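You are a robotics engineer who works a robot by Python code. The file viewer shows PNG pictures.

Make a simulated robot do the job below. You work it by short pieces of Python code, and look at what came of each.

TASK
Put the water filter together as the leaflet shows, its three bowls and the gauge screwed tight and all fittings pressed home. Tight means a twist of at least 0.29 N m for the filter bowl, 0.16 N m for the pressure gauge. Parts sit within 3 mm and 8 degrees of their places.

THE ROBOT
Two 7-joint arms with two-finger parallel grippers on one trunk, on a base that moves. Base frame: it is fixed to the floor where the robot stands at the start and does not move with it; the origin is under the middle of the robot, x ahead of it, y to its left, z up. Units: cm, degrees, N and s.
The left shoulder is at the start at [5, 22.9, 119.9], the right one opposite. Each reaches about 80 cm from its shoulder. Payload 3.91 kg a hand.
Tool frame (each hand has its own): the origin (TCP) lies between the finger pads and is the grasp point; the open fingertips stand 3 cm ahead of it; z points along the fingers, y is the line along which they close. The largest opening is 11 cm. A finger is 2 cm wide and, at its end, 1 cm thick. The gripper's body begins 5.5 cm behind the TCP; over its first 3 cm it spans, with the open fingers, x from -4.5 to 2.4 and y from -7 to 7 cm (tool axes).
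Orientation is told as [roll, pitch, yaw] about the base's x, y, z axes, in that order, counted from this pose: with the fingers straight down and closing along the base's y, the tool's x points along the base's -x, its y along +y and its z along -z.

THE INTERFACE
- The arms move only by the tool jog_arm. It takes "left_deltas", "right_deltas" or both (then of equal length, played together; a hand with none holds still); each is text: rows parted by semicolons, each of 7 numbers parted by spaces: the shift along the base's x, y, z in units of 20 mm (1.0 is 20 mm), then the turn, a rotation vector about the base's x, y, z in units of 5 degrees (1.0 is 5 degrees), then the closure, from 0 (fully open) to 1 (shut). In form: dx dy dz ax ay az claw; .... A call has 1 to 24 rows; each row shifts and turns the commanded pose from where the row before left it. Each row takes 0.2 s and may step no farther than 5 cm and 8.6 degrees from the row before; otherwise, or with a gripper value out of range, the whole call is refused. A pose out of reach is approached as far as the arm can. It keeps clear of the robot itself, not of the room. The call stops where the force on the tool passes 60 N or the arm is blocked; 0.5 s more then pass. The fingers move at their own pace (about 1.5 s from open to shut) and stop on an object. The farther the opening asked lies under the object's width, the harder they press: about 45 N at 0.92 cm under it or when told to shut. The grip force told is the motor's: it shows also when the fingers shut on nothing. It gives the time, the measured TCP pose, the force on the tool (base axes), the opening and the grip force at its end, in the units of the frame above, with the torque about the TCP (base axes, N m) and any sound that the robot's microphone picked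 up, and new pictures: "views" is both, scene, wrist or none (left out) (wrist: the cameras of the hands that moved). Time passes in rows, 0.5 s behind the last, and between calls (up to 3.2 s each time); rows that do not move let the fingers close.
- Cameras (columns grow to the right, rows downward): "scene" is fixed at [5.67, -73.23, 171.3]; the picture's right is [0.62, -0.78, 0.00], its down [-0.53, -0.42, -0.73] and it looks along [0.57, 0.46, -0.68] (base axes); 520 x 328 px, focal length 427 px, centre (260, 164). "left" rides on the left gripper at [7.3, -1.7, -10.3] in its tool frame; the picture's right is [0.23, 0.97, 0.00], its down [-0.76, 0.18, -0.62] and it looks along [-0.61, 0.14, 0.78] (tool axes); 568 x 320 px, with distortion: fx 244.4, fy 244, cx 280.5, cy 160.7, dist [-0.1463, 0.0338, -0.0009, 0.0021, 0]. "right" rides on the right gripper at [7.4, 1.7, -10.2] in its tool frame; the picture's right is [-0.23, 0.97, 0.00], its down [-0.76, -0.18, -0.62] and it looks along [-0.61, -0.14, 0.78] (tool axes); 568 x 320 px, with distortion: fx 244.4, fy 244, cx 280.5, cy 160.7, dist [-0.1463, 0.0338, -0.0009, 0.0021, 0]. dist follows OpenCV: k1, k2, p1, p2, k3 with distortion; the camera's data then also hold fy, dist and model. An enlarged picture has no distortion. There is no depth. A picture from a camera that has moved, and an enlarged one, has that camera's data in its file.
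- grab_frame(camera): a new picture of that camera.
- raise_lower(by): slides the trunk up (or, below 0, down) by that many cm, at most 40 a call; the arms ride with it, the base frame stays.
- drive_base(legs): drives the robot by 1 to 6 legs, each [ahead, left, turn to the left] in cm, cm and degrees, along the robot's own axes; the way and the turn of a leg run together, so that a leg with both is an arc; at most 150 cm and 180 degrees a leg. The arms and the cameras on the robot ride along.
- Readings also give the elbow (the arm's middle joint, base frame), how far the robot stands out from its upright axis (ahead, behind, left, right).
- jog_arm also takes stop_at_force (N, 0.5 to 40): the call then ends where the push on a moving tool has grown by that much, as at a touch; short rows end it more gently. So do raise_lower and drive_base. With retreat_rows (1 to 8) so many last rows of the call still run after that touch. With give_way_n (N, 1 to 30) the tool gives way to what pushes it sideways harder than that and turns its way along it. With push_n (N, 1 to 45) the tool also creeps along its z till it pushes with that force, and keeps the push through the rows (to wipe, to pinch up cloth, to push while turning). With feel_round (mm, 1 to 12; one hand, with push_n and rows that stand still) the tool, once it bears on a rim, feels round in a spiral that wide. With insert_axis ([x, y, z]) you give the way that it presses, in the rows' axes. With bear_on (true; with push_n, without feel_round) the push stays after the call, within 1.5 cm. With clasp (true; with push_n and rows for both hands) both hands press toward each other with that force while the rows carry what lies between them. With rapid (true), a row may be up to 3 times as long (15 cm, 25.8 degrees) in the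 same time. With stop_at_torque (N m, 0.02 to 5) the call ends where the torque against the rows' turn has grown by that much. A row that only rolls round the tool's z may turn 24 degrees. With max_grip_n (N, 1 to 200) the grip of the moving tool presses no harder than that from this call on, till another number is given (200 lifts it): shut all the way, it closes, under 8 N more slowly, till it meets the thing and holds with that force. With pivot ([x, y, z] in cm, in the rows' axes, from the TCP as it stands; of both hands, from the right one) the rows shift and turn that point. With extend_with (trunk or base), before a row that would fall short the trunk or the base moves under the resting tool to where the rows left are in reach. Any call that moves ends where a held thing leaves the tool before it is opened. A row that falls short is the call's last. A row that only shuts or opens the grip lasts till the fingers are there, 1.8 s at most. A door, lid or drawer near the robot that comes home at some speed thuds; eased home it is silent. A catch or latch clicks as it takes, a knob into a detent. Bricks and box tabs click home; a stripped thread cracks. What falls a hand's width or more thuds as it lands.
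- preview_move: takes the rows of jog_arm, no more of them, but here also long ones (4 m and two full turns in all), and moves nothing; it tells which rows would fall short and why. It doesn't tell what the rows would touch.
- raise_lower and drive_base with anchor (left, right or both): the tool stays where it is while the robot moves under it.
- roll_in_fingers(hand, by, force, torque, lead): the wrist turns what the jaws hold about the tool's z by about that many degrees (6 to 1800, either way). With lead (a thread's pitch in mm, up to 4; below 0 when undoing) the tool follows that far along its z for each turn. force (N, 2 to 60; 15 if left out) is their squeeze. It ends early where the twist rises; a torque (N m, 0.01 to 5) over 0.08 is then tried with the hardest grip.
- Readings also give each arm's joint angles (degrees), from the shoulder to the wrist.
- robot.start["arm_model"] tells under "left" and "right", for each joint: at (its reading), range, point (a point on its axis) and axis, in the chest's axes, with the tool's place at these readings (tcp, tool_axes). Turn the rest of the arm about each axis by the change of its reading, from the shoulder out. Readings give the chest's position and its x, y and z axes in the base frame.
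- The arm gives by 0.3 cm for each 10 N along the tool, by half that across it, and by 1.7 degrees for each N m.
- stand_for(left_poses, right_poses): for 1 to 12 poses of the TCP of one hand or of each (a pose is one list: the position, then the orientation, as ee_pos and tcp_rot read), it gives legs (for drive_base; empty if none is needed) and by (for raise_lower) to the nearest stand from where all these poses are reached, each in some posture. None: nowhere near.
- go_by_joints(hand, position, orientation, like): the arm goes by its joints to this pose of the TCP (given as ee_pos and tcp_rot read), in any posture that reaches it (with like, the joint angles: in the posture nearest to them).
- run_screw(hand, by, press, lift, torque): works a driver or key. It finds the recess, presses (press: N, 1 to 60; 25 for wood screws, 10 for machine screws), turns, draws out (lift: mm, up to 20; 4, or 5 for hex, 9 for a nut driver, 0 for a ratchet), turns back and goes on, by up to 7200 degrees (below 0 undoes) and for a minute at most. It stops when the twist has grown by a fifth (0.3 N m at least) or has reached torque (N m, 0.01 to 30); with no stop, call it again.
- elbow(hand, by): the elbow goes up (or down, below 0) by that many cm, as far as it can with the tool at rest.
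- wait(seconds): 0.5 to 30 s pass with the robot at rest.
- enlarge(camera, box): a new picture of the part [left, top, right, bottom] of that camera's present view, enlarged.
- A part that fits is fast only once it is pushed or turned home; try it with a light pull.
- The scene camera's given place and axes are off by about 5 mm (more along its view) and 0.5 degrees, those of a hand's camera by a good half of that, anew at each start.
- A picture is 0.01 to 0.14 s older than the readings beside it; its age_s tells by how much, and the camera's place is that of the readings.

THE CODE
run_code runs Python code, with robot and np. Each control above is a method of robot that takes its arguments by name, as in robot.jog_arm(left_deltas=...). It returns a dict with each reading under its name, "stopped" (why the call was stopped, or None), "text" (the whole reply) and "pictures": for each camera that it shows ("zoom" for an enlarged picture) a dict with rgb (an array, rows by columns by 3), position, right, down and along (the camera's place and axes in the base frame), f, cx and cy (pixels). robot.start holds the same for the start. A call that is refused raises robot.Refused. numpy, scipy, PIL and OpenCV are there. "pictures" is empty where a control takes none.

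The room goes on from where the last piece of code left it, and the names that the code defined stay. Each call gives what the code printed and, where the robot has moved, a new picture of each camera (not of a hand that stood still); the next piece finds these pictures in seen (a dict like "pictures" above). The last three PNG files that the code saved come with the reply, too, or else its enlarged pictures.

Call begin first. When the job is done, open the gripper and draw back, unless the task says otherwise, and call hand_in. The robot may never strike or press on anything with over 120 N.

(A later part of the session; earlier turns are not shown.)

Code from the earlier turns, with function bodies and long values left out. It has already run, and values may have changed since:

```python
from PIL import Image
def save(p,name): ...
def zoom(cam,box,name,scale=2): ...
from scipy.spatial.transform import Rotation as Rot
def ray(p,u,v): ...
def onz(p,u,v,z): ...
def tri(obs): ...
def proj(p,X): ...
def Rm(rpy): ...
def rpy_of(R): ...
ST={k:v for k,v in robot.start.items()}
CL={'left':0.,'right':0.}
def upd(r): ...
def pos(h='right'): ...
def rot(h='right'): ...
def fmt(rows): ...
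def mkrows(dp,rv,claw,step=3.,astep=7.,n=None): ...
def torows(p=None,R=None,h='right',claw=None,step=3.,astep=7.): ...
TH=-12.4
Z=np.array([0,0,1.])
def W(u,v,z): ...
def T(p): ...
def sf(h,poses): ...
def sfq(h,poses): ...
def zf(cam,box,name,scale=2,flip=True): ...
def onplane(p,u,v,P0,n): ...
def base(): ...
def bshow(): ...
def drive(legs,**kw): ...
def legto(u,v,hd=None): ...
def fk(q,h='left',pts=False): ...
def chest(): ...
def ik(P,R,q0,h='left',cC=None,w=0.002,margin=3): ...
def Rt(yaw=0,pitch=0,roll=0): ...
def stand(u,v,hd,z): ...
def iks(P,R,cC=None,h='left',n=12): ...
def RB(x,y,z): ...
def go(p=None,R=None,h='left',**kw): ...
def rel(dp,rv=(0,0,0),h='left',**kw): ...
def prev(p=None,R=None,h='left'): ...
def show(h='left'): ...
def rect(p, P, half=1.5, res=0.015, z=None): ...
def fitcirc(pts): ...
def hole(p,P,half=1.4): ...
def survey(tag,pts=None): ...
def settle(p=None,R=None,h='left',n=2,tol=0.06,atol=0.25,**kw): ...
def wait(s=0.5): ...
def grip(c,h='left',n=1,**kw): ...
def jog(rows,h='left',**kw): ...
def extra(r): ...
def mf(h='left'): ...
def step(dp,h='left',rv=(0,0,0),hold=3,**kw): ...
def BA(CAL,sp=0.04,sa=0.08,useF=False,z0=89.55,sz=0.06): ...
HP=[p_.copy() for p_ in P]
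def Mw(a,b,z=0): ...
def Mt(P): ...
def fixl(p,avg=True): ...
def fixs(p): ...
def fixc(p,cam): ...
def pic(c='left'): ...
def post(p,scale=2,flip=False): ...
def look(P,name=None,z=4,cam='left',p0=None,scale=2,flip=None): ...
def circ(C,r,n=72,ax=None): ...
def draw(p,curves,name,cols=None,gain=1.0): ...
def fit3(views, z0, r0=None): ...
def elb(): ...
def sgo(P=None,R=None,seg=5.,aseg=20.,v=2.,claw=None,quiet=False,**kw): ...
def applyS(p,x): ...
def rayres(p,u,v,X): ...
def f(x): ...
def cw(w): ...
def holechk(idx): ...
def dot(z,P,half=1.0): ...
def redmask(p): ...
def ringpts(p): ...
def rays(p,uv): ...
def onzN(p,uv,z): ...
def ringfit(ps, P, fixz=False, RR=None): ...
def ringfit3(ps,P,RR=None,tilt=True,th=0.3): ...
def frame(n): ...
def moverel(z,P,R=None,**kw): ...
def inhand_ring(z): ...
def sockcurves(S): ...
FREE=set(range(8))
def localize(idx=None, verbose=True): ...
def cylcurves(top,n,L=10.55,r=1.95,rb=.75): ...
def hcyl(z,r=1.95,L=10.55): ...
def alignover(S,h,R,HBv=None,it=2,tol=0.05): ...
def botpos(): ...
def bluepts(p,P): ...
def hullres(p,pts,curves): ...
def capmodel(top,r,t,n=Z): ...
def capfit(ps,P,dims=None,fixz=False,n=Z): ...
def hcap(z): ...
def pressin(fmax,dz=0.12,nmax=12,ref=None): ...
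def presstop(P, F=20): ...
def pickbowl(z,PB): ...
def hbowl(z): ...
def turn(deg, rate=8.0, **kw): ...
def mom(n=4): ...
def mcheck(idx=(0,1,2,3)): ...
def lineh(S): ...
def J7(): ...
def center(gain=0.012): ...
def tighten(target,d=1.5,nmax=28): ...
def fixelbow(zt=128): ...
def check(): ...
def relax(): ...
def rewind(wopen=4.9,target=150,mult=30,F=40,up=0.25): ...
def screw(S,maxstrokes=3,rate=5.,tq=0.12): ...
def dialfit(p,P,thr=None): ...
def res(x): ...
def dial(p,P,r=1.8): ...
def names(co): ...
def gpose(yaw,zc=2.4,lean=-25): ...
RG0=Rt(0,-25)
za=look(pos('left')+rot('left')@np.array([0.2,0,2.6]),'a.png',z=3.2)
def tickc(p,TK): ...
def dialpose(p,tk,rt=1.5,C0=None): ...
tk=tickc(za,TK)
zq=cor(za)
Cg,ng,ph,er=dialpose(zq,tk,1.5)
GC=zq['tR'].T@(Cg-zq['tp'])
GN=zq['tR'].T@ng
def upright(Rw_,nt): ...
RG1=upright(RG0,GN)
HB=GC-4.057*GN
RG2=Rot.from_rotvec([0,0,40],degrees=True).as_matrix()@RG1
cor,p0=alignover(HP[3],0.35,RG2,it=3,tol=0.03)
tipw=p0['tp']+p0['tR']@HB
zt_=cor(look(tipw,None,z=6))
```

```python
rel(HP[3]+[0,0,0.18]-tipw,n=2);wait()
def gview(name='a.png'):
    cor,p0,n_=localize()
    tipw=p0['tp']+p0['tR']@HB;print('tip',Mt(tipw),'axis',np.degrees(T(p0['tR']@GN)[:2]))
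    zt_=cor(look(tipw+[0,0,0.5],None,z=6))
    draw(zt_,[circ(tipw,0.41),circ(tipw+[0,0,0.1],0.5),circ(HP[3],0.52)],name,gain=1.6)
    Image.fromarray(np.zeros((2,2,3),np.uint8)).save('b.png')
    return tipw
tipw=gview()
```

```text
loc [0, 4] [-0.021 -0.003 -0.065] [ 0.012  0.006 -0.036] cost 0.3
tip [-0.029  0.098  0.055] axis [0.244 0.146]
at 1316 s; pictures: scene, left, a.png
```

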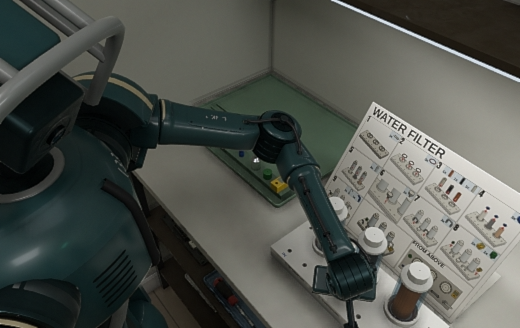

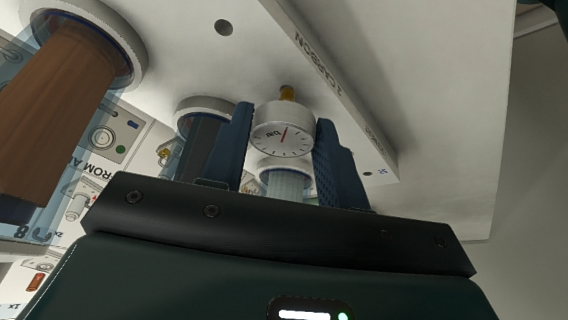

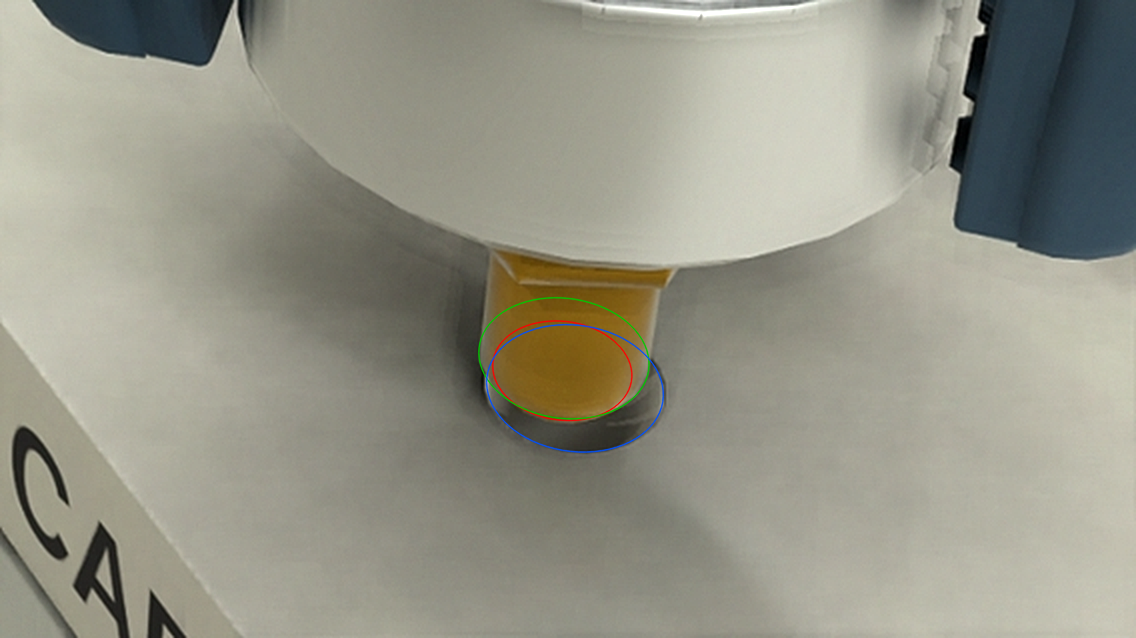

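```python
e_=HP[3]-tipw;e_[2]=0
rel(e_*0.55,n=1);wait()
tipw=gview()
for i_ in range(10):
    step([0,0,-0.1]);print('z %.2f'%Mt(pos('left')+rot('left')@HB)[2],mf(),ST['stopped'])
    if mf()[2]>3:break
tipw=gview('c.png')
```

```text
loc [0, 4] [-0.01  0.14 -0.11] [ 0.     0.012 -0.019] cost 1.5
tip [0.061 0.029 0.137] axis [0.206 0.117]
z 0.04 [-0.374  0.164 -0.45 ] None
z -0.01 [-0.065 -0.168 -0.52 ] None
z -0.13 [-0.213 -0.241 -0.47 ] None
z -0.14 [ 1.844 -0.24   0.01 ] None
z -0.33 [1.316 0.535 0.27 ] None
z -0.32 [ 0.301  0.169 -0.75 ] None
z -0.41 [ 0.344  0.25  -0.82 ] None
z -0.62 [ 1.636 -0.408 -0.19 ] None
z -0.87 [ 3.342  0.12  -1.13 ] None
z -0.87 [4.073 1.5   1.21 ] None
loc [0, 4] [-0.014 -0.024  0.01 ] [-0.001  0.001  0.007] cost 0.0
tip [ 0.078  0.07  -0.899] axis [0.019 0.007]
at 1326 s; pictures: scene, left, a.png, c.png
```

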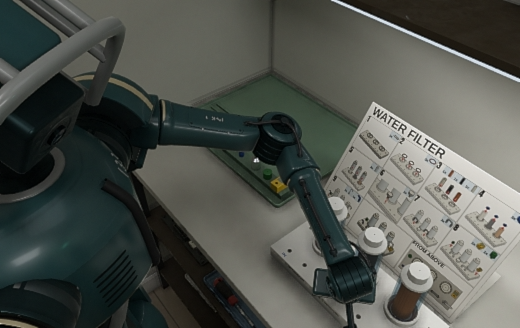

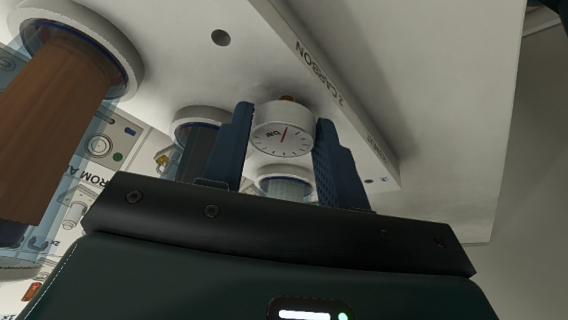

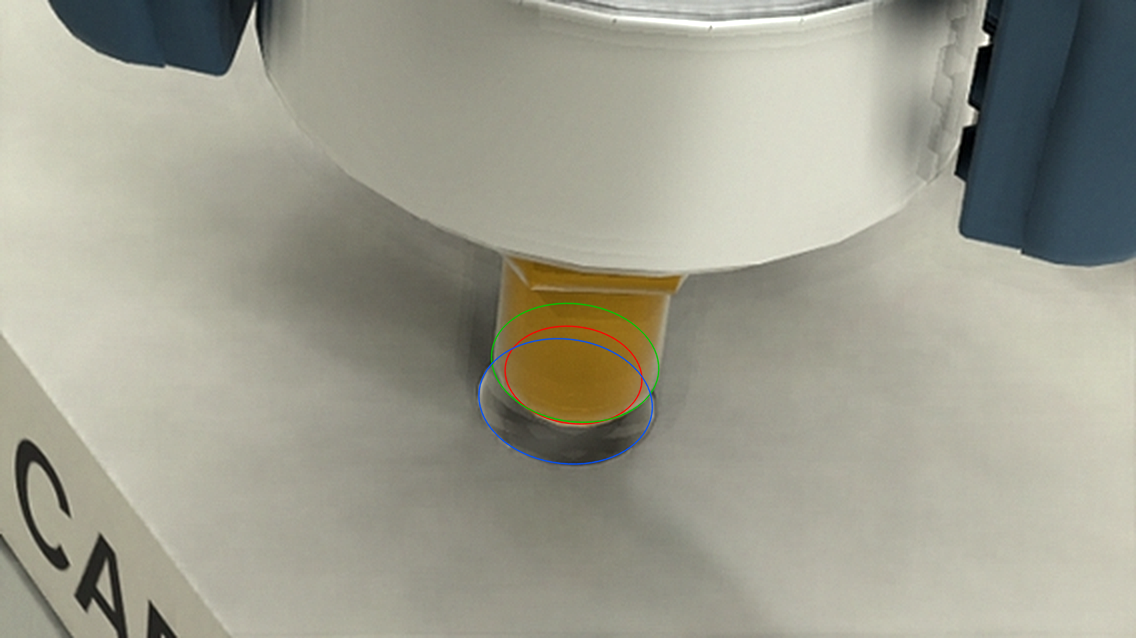

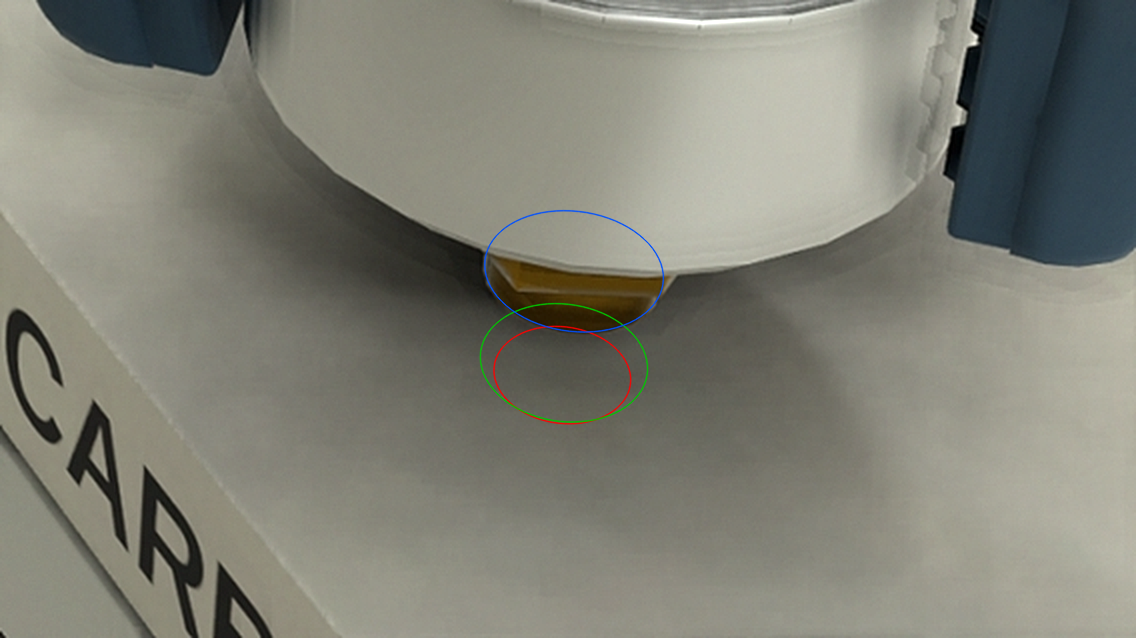

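```python
FREE.discard(3)
def tipz(): return Mt(pos('left')+rot('left')@HB)
def yawnow():
    x_=T(rot('left')[:,1]);return np.degrees(np.arctan2(-x_[0],x_[1]))
center(0.014)
for i_ in range(6):
    step([0,0,-0.06],hold=4);print(tipz(),mf())
    if mf()[2]>3:break
def gturn(deg,dz=0.0,dxy=(0,0),rate=5.,hold=3,**kw):
    # turn about the gauge's upright axis, clockwise positive
    n=int(np.ceil(abs(deg)/rate));pv=rot('left')@HB
    d=W(dxy[0],dxy[1],dz)/n/2
    rows=[[d[0],d[1],d[2],0,0,-deg/n/5,CL['left']]]*n+[[0,0,0,0,0,0,CL['left']]]*hold
    return jog(rows,pivot=[float(x_) for x_ in pv],**kw)
def axm():
    # moment about the gauge's axis
    M_=np.array(ST['left_moment']);F_=np.array(ST['left_mean force']);r1=-(rot('left')@HB)/100
    return (M_+np.cross(r1,F_))[2]
for i_ in range(4):
    f_=mf();gturn(10,dz=float(np.clip((f_[2]-3)*0.02,-0.08,0.08)),dxy=(f_[0]*0.01,f_[1]*0.01))
    print('yaw %.1f'%yawnow(),tipz(),'F',mf(),'Mz %.3f'%axm(),ST['stopped'])
    if abs(axm())>0.15 or ST['stopped']: break
tipw=gview()
```

```text
[ 0.003  0.099 -0.866] [1.693 1.662 0.66 ]
[ 0.003  0.099 -0.866] [2.265 2.085 2.87 ]
[-0.003  0.106 -0.866] [2.24  2.294 3.08 ]
yaw 30.1 [ 0.047 -0.023 -0.763] F [ 0.559 -1.054  4.05 ] Mz 0.035 None
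yaw 20.1 [ 0.011  0.011 -0.811] F [ 3.164 -1.352  4.65 ] Mz 0.009 None
yaw 10.2 [ 0.171  0.053 -0.838] F [ 1.13  -0.949  4.58 ] Mz 0.054 None
yaw 0.0 [ 0.061 -0.125 -0.944] F [ 2.785 -1.722  2.54 ] Mz 0.031 None
loc [0, 1, 2, 4, 5, 6, 7] [ 0.037  0.157 -0.003] [-0.172  0.021 -0.021] cost 4.1
tip [ 0.075 -0.006 -0.879] axis [-0.013  0.172]
at 1336 s; pictures: scene, left, a.png
```

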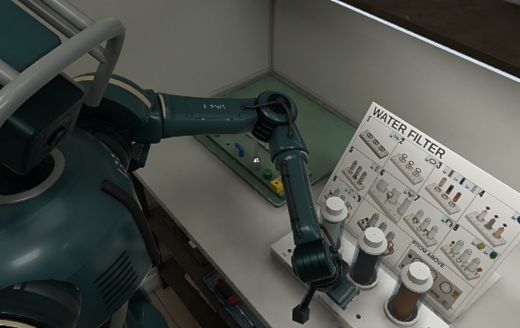

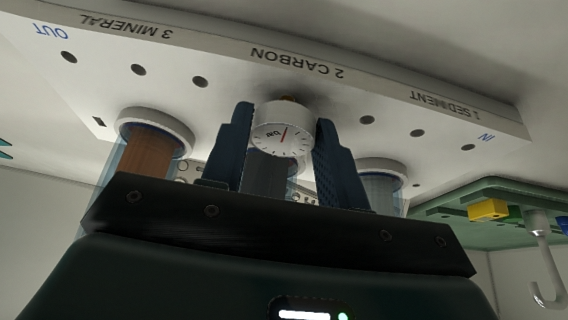

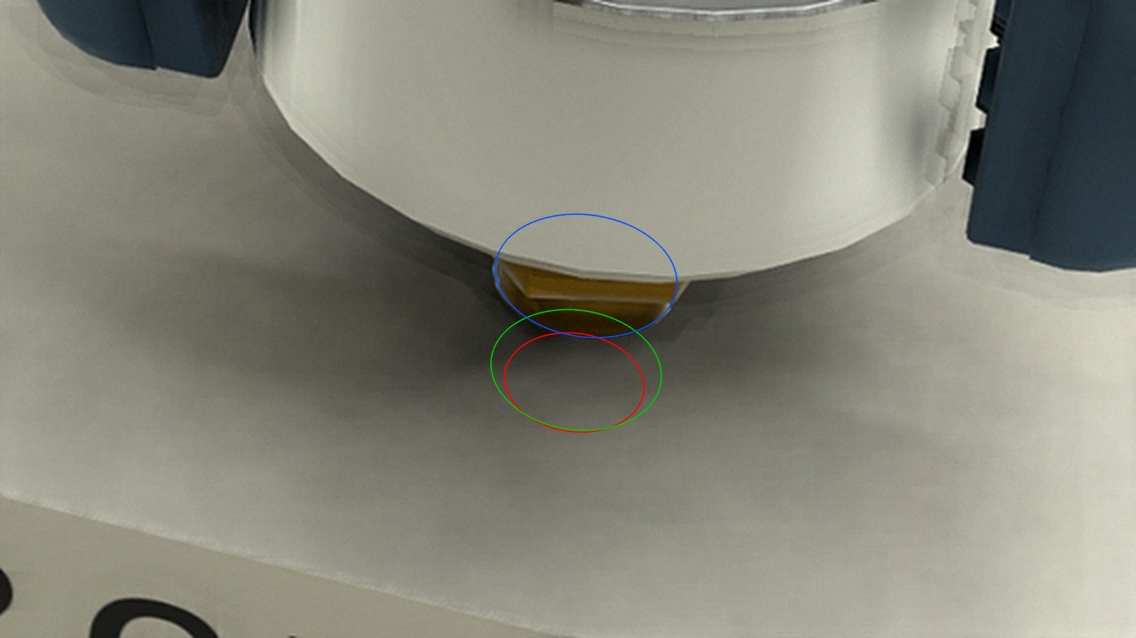

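```python
def gstroke(yend=-55,d=10,lim=0.12,push=3.0):
    hi=0
    while yawnow()>yend+1:
        f_=mf();gturn(min(d,yawnow()-yend),dz=float(np.clip((f_[2]-push)*0.02,-0.08,0.08)),dxy=(f_[0]*0.01,f_[1]*0.01))
        print('yaw %.1f'%yawnow(),tipz(),'F',mf(),'Mz %.3f'%axm(),ST['stopped'] or '')
        if ST['stopped'] or np.linalg.norm(mf())>14 or check(): print('halt',check());return 'halt'
        if abs(axm())>lim:
            m_=np.mean([(step([0,0,0],hold=2),axm())[1] for k_ in range(3)]);print('   mean',m_)
            if abs(m_)>lim: return 'tight'
    return 'end'
def dialnow(cor=None,name=None,zg=None):
    zg=3.15 if zg is None else zg
    C0=Mw(0,0,zg);p=look(C0,None,z=3.2)
    if cor: p=cor(p)
    im_=p['rgb'].astype(float);red=(im_[...,0]>1.8*im_[...,1])&(im_[...,0]>1.8*im_[...,2])&(im_[...,0]>50)
    yy,xx=np.nonzero(red);u0,v0=proj(p,C0)[0];kk=np.hypot(xx-u0,(yy-v0)*1.6)<190
    Q=np.array([onz(p,a1,b1,C0[2]) for a1,b1 in zip(xx[kk][::7],yy[kk][::7])])
    m_=Q.mean(0);d_=np.linalg.svd(Q-m_,full_matrices=False)[2][0];d_*=np.sign(d_@(m_-C0))
    s_=(Q-m_)@d_;C1=m_+d_*s_.min();ph0=np.degrees(np.arctan2(d_[1],d_[0]))
    an=np.radians(ph0-27*np.arange(1,11));tk0=proj(p,C1+np.c_[np.cos(an),np.sin(an),0*an]*1.5)
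    tk1=tickc(p,tk0);Cg,ng,ph,er=dialpose(p,tk1,1.5,C1)
    if name: draw(p,[circ(Cg,2.0,ax=frame(ng))],name,gain=1.2)
    print('dial',Mt(Cg),'tilt',np.degrees(T(ng)[:2]),'needle %.1f'%((ph-TH)%360),'err %.2f'%er)
    return Cg,ng,ph,p
cor,p0,n_=localize();dialnow(cor)
print(gstroke(-55))
cor,p0,n_=localize();dialnow(cor,'a.png');show()
zb=look(pos('left')+[0,0,5],'b.png',z=3,cam='scene')
Image.fromarray(np.zeros((2,2,3),np.uint8)).save('c.png')
```

```text
loc [0, 1, 2, 4, 5, 6, 7] [ 0.037  0.157 -0.003] [-0.171  0.021 -0.02 ] cost 4.1
dial [0.138 0.011 3.139] tilt [ 0.466 -0.024] needle 180.7 err 0.25
yaw -10.0 [ 0.019  0.035 -0.888] F [ 1.357 -0.49   2.81 ] Mz 0.023 
yaw -19.9 [ 0.03  -0.075 -0.808] F [ 0.66  -0.439  2.81 ] Mz 0.072 
yaw -29.9 [ 0.165 -0.03  -0.856] F [-0.163 -2.565  2.35 ] Mz 0.059 
yaw -40.0 [ 0.055 -0.271 -0.886] F [-0.713 -3.044  3.03 ] Mz 0.055 
yaw -49.6 [ 0.006 -0.08  -0.912] F [ 0.633 -4.274 -0.17 ] Mz 0.028 
yaw -55.5 [ 0.075 -0.171 -0.864] F [ 1.697 -0.917  4.54 ] Mz -0.002 
end
loc [1, 2, 5, 6] [-0.059  0.066 -0.002] [-0.151  0.042  0.093] cost 3.2
dial [ 0.063 -0.098  3.145] tilt [ 0.171 -0.413] needle 125.3 err 0.30
left uvz [ 63.215 -44.196  94.03 ] rpy [ -1.  -25.7 -55.1] F [ 1.539 -0.481  4.5  ] M [ 0.031 -0.003  0.01 ] w 3.87 g 26.6 | J [  85.   36. -114.  110.   50.  -56.   75.] elb [ 70. -12. 123.] stop: None
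at 1342 s; pictures: scene, left, a.png, b.png
```

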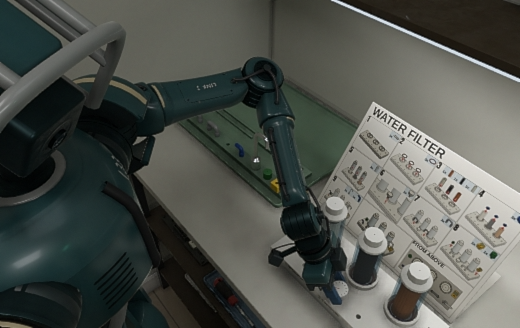

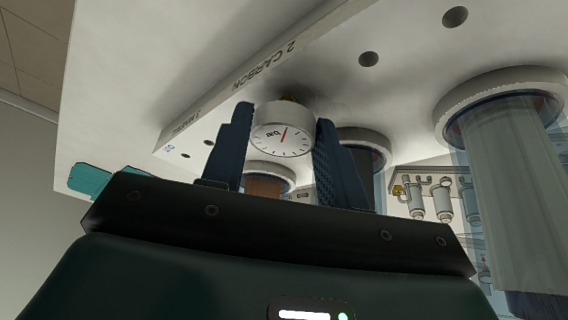

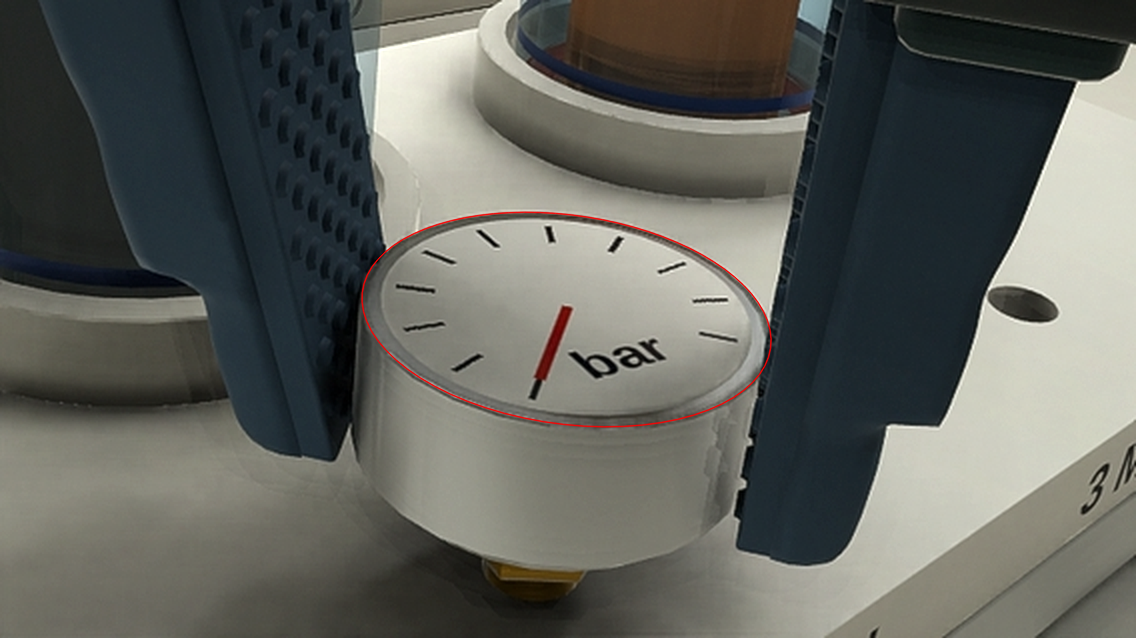

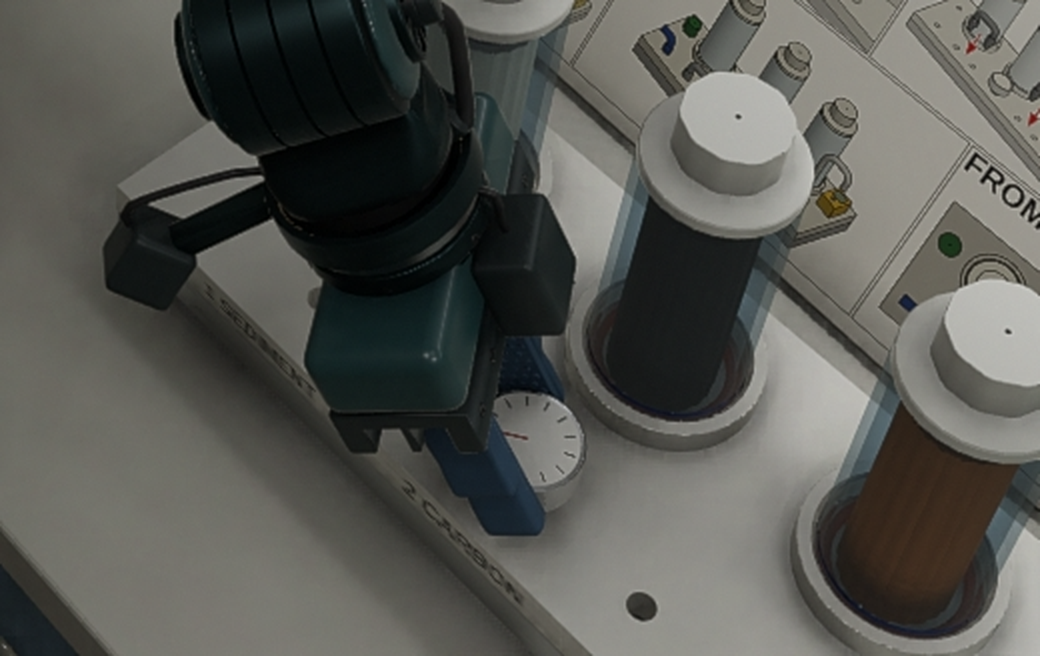

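```python
for i_ in range(4):
    step([0,0,0.08],hold=4);print(tipz(),mf())
    if mf()[2]<-3: break
cor,p0,n_=localize();dialnow(cor)
for i_ in range(4):
    f_=mf()
    if f_[2]>0.5: break
    step(W(f_[0]*0.01,f_[1]*0.01,-0.08),hold=4);print(tipz(),mf())
Image.fromarray(np.zeros((2,2,3),np.uint8)).save('c.png')
```

```text
[ 0.085 -0.169 -0.864] [ 0.865 -0.301  4.74 ]
[ 0.085 -0.169 -0.864] [ 0.133 -0.37   0.32 ]
[ 0.085 -0.169 -0.864] [-0.483 -0.178 -0.21 ]
[ 0.081 -0.171 -0.866] [-2.234  1.311 -2.26 ]
loc [1, 2, 6] [-0.044  0.138  0.016] [-0.093  0.025  0.044] cost 2.1
dial [ 0.064 -0.103  3.146] tilt [ 0.174 -0.466] needle 125.3 err 0.32
[ 0.091 -0.164 -0.866] [-1.695  1.747 -2.5  ]
[ 0.093 -0.163 -0.866] [-0.402  0.526 -0.41 ]
[ 0.09  -0.153 -0.866] [-1.61 -1.48 -0.35]
[ 0.09  -0.153 -0.866] [ 0.062 -0.283  2.63 ]
at 1351 s; pictures: scene
```

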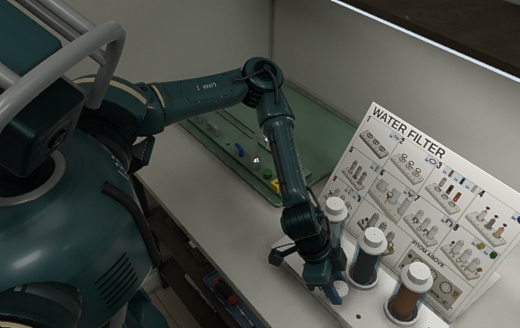

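```python
def grewind(yto=45,F=25):
    f_=mf();step(W(f_[0]*0.01,f_[1]*0.01,np.clip(f_[2]*0.025,-.1,.1)),hold=1)
    grip(cw(5.0),n=2)
    gturn(-(yto-yawnow()),rate=7,hold=1,stop_at_force=8)
    if ST['stopped']: raise RuntimeError('touch on rewind')
    wait()
    Cg,ng,ph,p=dialnow()
    e_=Cg-(p['tp']+p['tR']@GC);print('  recentre',T(e_))
    if np.linalg.norm(e_)>0.45: raise RuntimeError('off')
    if np.linalg.norm(e_)>0.06: rel(e_*0.7,n=1)
    grip(1.0,n=2,max_grip_n=F);step([0,0,0],hold=3);print('  regrip',ST['left_width'],mf())
    return ph
grewind()
print(gstroke(-55,d=15))
cor,p0,n_=localize();dialnow(cor,'a.png');show()
Image.fromarray(np.zeros((2,2,3),np.uint8)).save('c.png')
```

```text
dial [0.25  0.217 3.011] tilt [-0.135 -0.235] needle 125.1 err 0.26
  recentre [0.084 0.304 0.004]
  regrip 3.86 [ 0.073 -0.752  0.24 ]
yaw 30.1 [ 0.172  0.033 -1.04 ] F [ 0.828 -0.135  2.56 ] Mz 0.066 
yaw 15.0 [ 0.174  0.052 -0.96 ] F [ 2.397 -1.777  2.56 ] Mz 0.028 
yaw -0.1 [ 0.226  0.06  -1.031] F [ 1.013 -4.702  0.01 ] Mz 0.028 
yaw -15.1 [ 0.049 -0.054 -1.014] F [ 1.27 -3.96  1.89] Mz 0.023 
yaw -30.1 [ 0.22  -0.097 -1.004] F [-0.061 -2.563  2.   ] Mz -0.002 
yaw -45.2 [ 0.15  -0.075 -1.034] F [-0.582 -5.923  1.69 ] Mz 0.066 
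yaw -55.0 [ 0.088 -0.265 -0.962] F [-1.839 -4.397  1.86 ] Mz 0.060 
end
loc [1, 2, 5, 6] [-0.013  0.125 -0.036] [-0.126  0.034  0.048] cost 2.9
dial [ 0.165 -0.205  3.031] tilt [-0.256  0.364] needle 24.9 err 0.23
left uvz [ 63.232 -44.275  93.93 ] rpy [ -1.3 -25.8 -54.4] F [-2.104 -4.865  2.5  ] M [ 0.028 -0.035  0.01 ] w 3.86 g 22.3 | J [  84.   36. -113.  109.   49.  -56.   75.] elb [ 69. -12. 123.] stop: None
at 1368 s; pictures: scene, a.png
```

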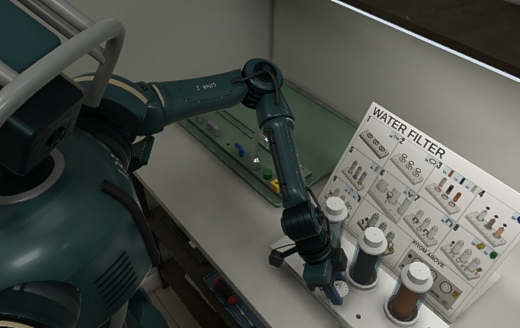

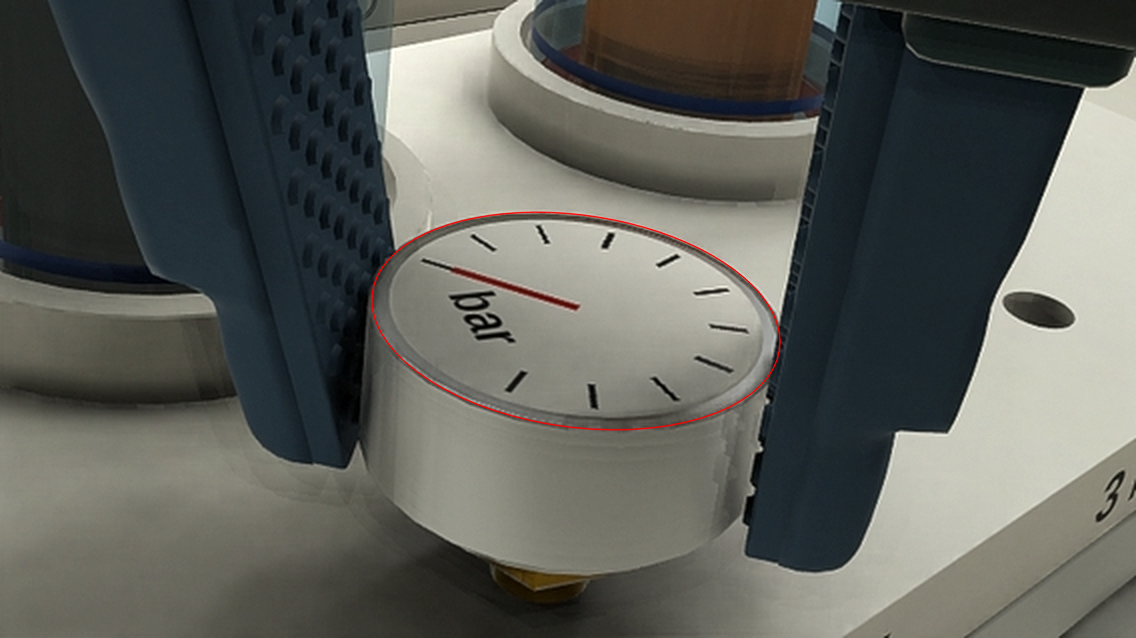

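```python
center(0.014);center(0.014);step([0,0,0],hold=4);print(mf())
cor,p0,n_=localize();Cg,ng,ph,pp=dialnow(cor)
def axish(p,Cg):
    o_=p['position'];d_=Cg-o_;t_=((HP[3]-o_)[:2]@d_[:2])/(d_[:2]@d_[:2]);return o_+t_*d_,t_
Ca,t_=axish(pp,Cg);print(Mt(Ca),t_)
HBn=p0['tR'].T@(Mw(0,0,Mt(Ca)[2]-4.057)-p0['tp']);print(HB,HBn);HB=HBn
GC=pp['tR'].T@(Cg-pp['tp']);print(GC)
for k_ in range(2):
    grewind()
    r_s=gstroke(-55,d=15);print(r_s)
    cor,p0,n_=localize();Cg,ng,ph,pp=dialnow(cor,'a.png');print('on axis',Mt(axish(pp,Cg)[0]))
    if r_s!='end':break
show()
Image.fromarray(np.zeros((2,2,3),np.uint8)).save('c.png')
```

```text
[-1.21   0.614  5.24 ]
loc [1, 2, 5, 6] [-0.011  0.124 -0.04 ] [-0.142  0.038  0.054] cost 3.5
dial [ 0.161 -0.204  3.035] tilt [-0.276  0.275] needle 24.9 err 0.24
[-0.016 -0.014  3.186] 0.9797887968343694
[1.19  0.059 5.391] [1.28  0.094 5.184]
[-0.661  0.016  1.785]
dial [0.324 0.396 2.96 ] tilt [-0.035 -0.391] needle 24.5 err 2.10
  recentre [-0.092  0.158 -0.076]
  regrip 3.9 [-0.283 -0.062 -0.02 ]
yaw 30.2 [ 0.088  0.06  -0.912] F [0.785 0.992 4.61 ] Mz -0.015 
yaw 15.1 [ 0.138 -0.027 -0.83 ] F [1.538 1.618 2.4  ] Mz 0.018 
yaw 0.4 [ 0.06  -0.095 -0.828] F [ 2.358 -1.642  2.43 ] Mz 0.058 
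yaw -15.0 [ 0.005  0.01  -0.817] F [ 1.84  -1.756  1.75 ] Mz 0.033 
yaw -29.9 [-0.018 -0.106 -0.948] F [ 0.939 -2.64   1.6  ] Mz 0.030 
yaw -44.7 [ 0.153 -0.14  -0.955] F [ 2.29  -3.664  3.77 ] Mz 0.021 
yaw -55.1 [ 0.113 -0.073 -1.028] F [-0.425 -2.121  1.94 ] Mz -0.043 
end
loc [1, 2, 5, 6] [-0.01   0.116  0.096] [-0.163  0.029  0.038] cost 4.0
dial [ 0.081 -0.111  3.08 ] tilt [-0.194 -0.582] needle 285.2 err 0.49
on axis [-0.012 -0.011  3.161]
dial [0.369 0.24  2.913] tilt [-0.13 -0.32] needle 284.5 err 0.87
  recentre [0.064 0.086 0.06 ]
  regrip 3.87 [-2.073  2.35   0.04 ]
yaw 30.0 [ 0.053 -0.043 -0.982] F [-1.358 -1.599 -0.3  ] Mz 0.058 
yaw 15.0 [-0.009  0.081 -0.942] F [-2.294 -2.747  0.16 ] Mz 0.022 
yaw 0.1 [-0.038  0.07  -1.034] F [-0.392 -0.967  2.63 ] Mz 0.060 
yaw -15.1 [ 0.193 -0.029 -0.947] F [ 1.545 -2.322  2.49 ] Mz 0.010 
yaw -29.7 [ 0.063  0.074 -1.057] F [0.781 0.407 2.76 ] Mz 0.032 
yaw -45.0 [ 0.109  0.021 -1.028] F [ 2.149 -2.138  0.47 ] Mz 0.020 
yaw -54.9 [ 0.113 -0.138 -1.057] F [ 2.043 -1.936  2.65 ] Mz 0.034 
end
loc [1, 2, 5, 6] [-0.03   0.126 -0.074] [-0.149  0.045  0.12 ] cost 4.3
dial [ 0.117 -0.151  3.016] tilt [0.105 0.18 ] needle 184.5 err 0.41
on axis [-0.013 -0.013  3.125]
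left uvz [ 63.316 -44.328  93.69 ] rpy [ -1.1 -25.7 -54.4] F [ 1.816 -2.672  2.7  ] M [0.008 0.012 0.04 ] w 3.87 g 22.1 | J [  84.   36. -113.  109.   49.  -57.   75.] elb [ 69. -12. 123.] stop: None
at 1406 s; pictures: scene, a.png
```

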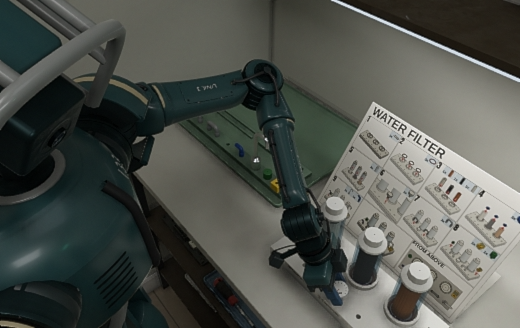

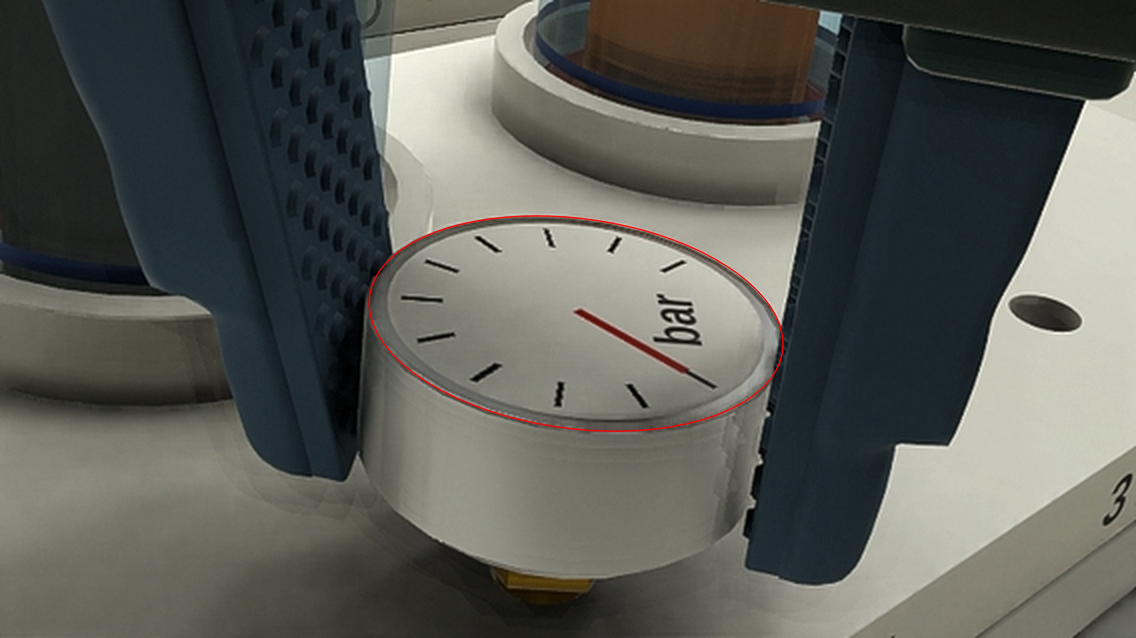

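```python
def gstroke(yend=-55,d=8,lim=0.095,push=2.5,verbose=False):
    log=[]
    while yawnow()>yend+1:
        f_=mf();gturn(min(d,yawnow()-yend),dz=float(np.clip((f_[2]-push)*0.015,-0.06,0.06)),dxy=(f_[0]*0.01,f_[1]*0.01),rate=4,hold=2)
        log.append((round(yawnow()),round(axm(),3),round(np.linalg.norm(mf()),1)))
        if 'sound' in ST.get('text','').lower() : pass
        if ST['stopped'] or np.linalg.norm(mf())>14 or check(): print(log,'halt',ST['stopped'],check());return 'halt'
        if abs(axm())>lim:
            m_=np.mean([(step([0,0,0],hold=2),axm())[1] for k_ in range(3)]);log.append(('mean',round(m_,3)))
            if abs(m_)>lim*0.85: print(log);return 'tight'
    print(' '.join('%s:%s(%s)'%l_ if len(l_)==3 else str(l_) for l_ in log))
    return 'end'
def gloop(nn_):
    for k_ in range(nn_):
        grewind()
        r_s=gstroke(-55);print(r_s)
        cor,p0,n_=localize(verbose=False);Cg,ng,ph,pp=dialnow(cor,'a.png');print('on axis',Mt(axish(pp,Cg)[0]))
        if r_s!='end':break
    show()
    Image.fromarray(np.zeros((2,2,3),np.uint8)).save('c.png')
gloop(3)
```

```text
dial [0.316 0.331 2.967] tilt [ 0.876 -1.156] needle 185.8 err 1.46
  recentre [-0.015  0.112  0.11 ]
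  regrip 3.89 [-0.03   0.045  0.07 ]
37:0.022(3.9) 29:0.054(4.8) 21:0.017(0.8) 13:0.013(1.2) 5:0.01(1.9) -3:0.021(3.2) -11:0.046(3.0) -19:0.04(4.8) -27:0.044(5.5) -35:0.029(4.3) -43:0.045(3.6) -51:0.052(4.4) -55:0.013(3.8)
end
dial [ 0.117 -0.151  2.993] tilt [-0.361 -0.367] needle 85.3 err 0.25
on axis [-0.013 -0.012  3.103]
dial [0.289 0.356 2.829] tilt [-0.086 -0.27 ] needle 84.2 err 1.71
  recentre [-0.074  0.26   0.076]
  regrip 3.86 [-1.838  1.562  0.11 ]
37:0.032(3.8) 29:0.016(2.8) 21:-0.02(3.1) 13:0.049(4.0) 5:0.044(4.1) -3:0.058(3.8) -11:-0.003(4.3) -19:0.052(5.4) -27:0.044(3.9) -35:0.024(4.5) -43:0.038(3.3) -51:0.023(3.5) -55:0.047(3.5)
end
dial [ 0.104 -0.129  2.977] tilt [0.258 0.114] needle 344.4 err 0.32
on axis [-0.01  -0.009  3.074]
dial [0.27  0.248 2.877] tilt [ 0.466 -0.84 ] needle 345.0 err 2.32
  recentre [-0.061  0.008 -0.037]
  regrip 3.85 [-0.314 -0.018 -0.07 ]
37:0.069(3.3) 29:0.051(3.7) 21:0.012(3.1) 13:0.049(1.2) 5:-0.015(2.7) -3:0.013(2.7) -11:0.014(4.2) -19:0.028(4.5) -27:0.037(3.8) -35:0.041(3.6) -43:0.027(4.5) -51:0.035(2.7) -56:0.03(4.9)
end
dial [ 0.099 -0.129  2.948] tilt [-0.358 -0.106] needle 244.5 err 0.33
on axis [-0.01  -0.01   3.043]
left uvz [ 63.286 -44.334  93.66 ] rpy [ -1.  -25.8 -55.1] F [ 0.792 -4.536  1.8  ] M [ 0.314 -0.218  0.01 ] w 3.85 g 26.1 | J [  84.   36. -113.  109.   49.  -56.   74.] elb [ 69. -12. 123.] stop: None
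at 1465 s; pictures: scene, a.png
```

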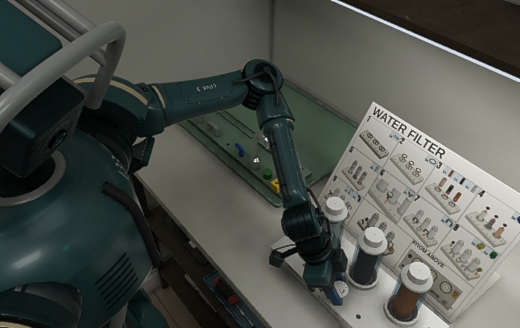

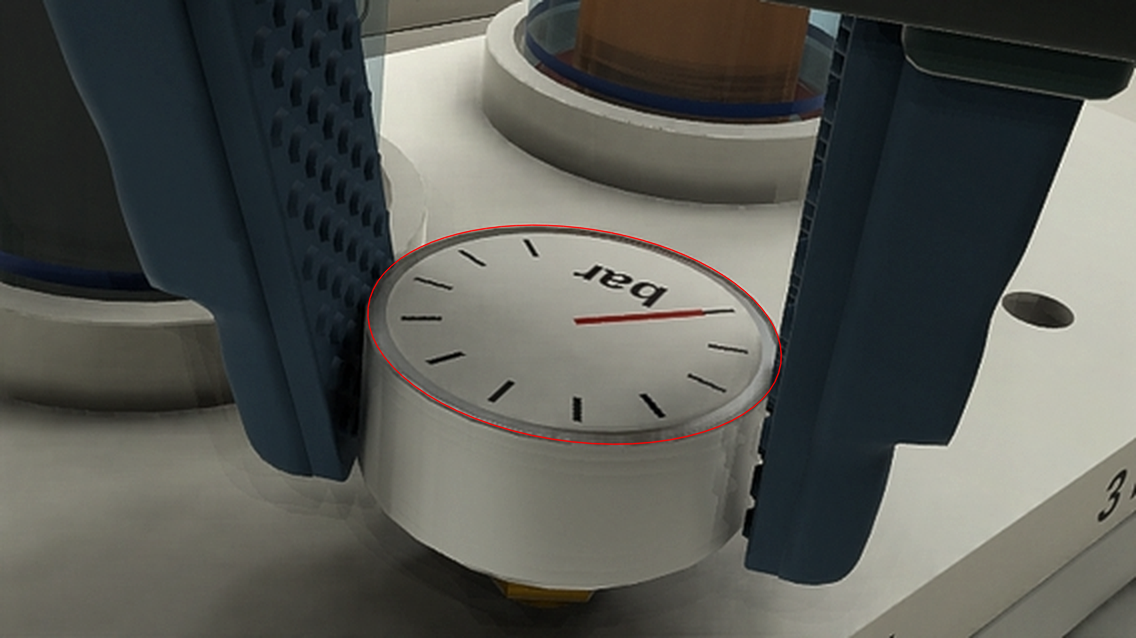

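```python
def grewind(yto=45,F=25):
    f_=mf();step(W(f_[0]*0.01,f_[1]*0.01,np.clip(f_[2]*0.025,-.1,.1)),hold=1)
    grip(cw(5.0),n=2)
    gturn(-(yto-yawnow()),rate=7,hold=1,stop_at_force=8)
    if ST['stopped']: raise RuntimeError('touch on rewind')
    wait()
    Cg,ng,ph,p=dialnow(zg=3.0)
    Rw_=Rt(yto,-25.6,0);Pw_=Cg-Rw_@GC;e_=Pw_-p['tp'];print('  recentre',T(e_))
    if np.linalg.norm(e_)>0.5: raise RuntimeError('off')
    rv_=Rot.from_matrix(Rw_@p['tR'].T).as_rotvec(degrees=True)
    rel(e_*0.7,rv_*(np.linalg.norm(rv_)>0.45),n=1)
    grip(1.0,n=2,max_grip_n=F);step([0,0,0],hold=3);print('  regrip',ST['left_width'],mf(),T(ST['left_moment']))
    return ph
gloop(2)
```

```text
dial [0.195 0.264 2.796] tilt [ 0.285 -0.06 ] needle 244.4 err 2.13
  recentre [-0.012  0.052 -0.006]
  regrip 3.89 [-2.144  2.16   0.29 ] [-0.026 -0.067  0.01 ]
37:0.02(3.0) 29:0.031(4.4) 21:-0.01(3.9) 13:-0.002(2.8) 5:0.007(4.4) -3:0.005(3.3) -11:0.047(3.6) -19:0.023(4.3) -27:0.012(3.7) -35:0.054(4.3) -43:0.021(1.5) -51:0.037(4.6) -55:0.017(3.2)
end
dial [ 0.069 -0.098  2.948] tilt [ 0.251 -0.222] needle 143.9 err 0.39
on axis [-0.013 -0.012  3.017]
dial [0.3   0.289 2.876] tilt [-0.    -0.512] needle 144.1 err 0.23
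  recentre [-0.232 -0.032  0.049]
  regrip 3.84 [-0.657  3.501  0.69 ] [0.125 0.13  0.01 ]
37:0.072(3.6) 29:0.009(3.4) 21:0.054(4.3) 13:0.062(5.5) 5:0.052(2.7) -3:0.035(2.3) -11:0.051(1.1) -19:0.064(3.7) -27:0.048(3.7) -35:0.034(3.9) -43:0.028(4.4) -51:0.07(5.0) -55:0.036(3.7)
end
dial [ 0.178 -0.218  2.834] tilt [-0.426  0.193] needle 44.8 err 0.30
on axis [-0.016 -0.016  2.995]
left uvz [ 63.144 -44.243  93.65 ] rpy [  0.2 -26.  -54.8] F [ 0.506 -1.834  2.5  ] M [-0.095 -0.174  0.02 ] w 3.84 g 21.8 | J [  83.   36. -112.  109.   48.  -58.   75.] elb [ 69. -12. 122.] stop: None
at 1504 s; pictures: scene, a.png
```

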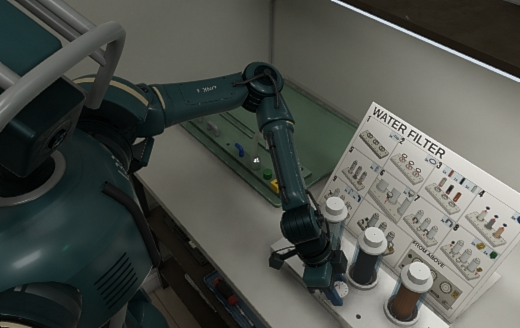

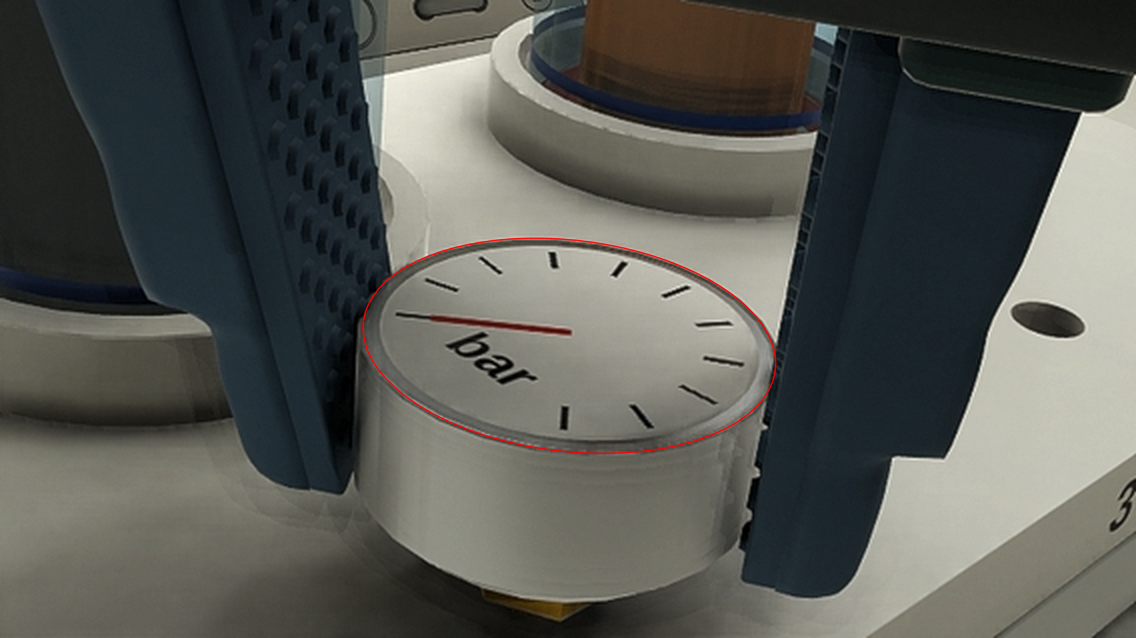

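```python
gloop(3)
```

```text
Traceback (most recent call last):
  File "code137", line 15, in gloop
    grewind()
    ~~~~~~~^^
  File "code138", line 7, in grewind
    Cg,ng,ph,p=dialnow(zg=3.0)
               ~~~~~~~^^^^^^^^
  File "code133", line 21, in dialnow
    tk1=tickc(p,tk0);Cg,ng,ph,er=dialpose(p,tk1,1.5,C1)
  File "code126", line 7, in tickc
    cs=ndi.center_of_mass(lab>0,lab,range(1,nn_+1));kk=int(np.argmin([np.hypot(cy-17,cx-26) for cy,cx in cs]))
                                                           ~~~~~~~~~^^^^^^^^^^^^^^^^^^^^^^^^^^^^^^^^^^^^^^^^^
ValueError: attempt to get argmin of an empty sequence
at 1510 s; pictures: scene, left, 2665_zoom.png
```

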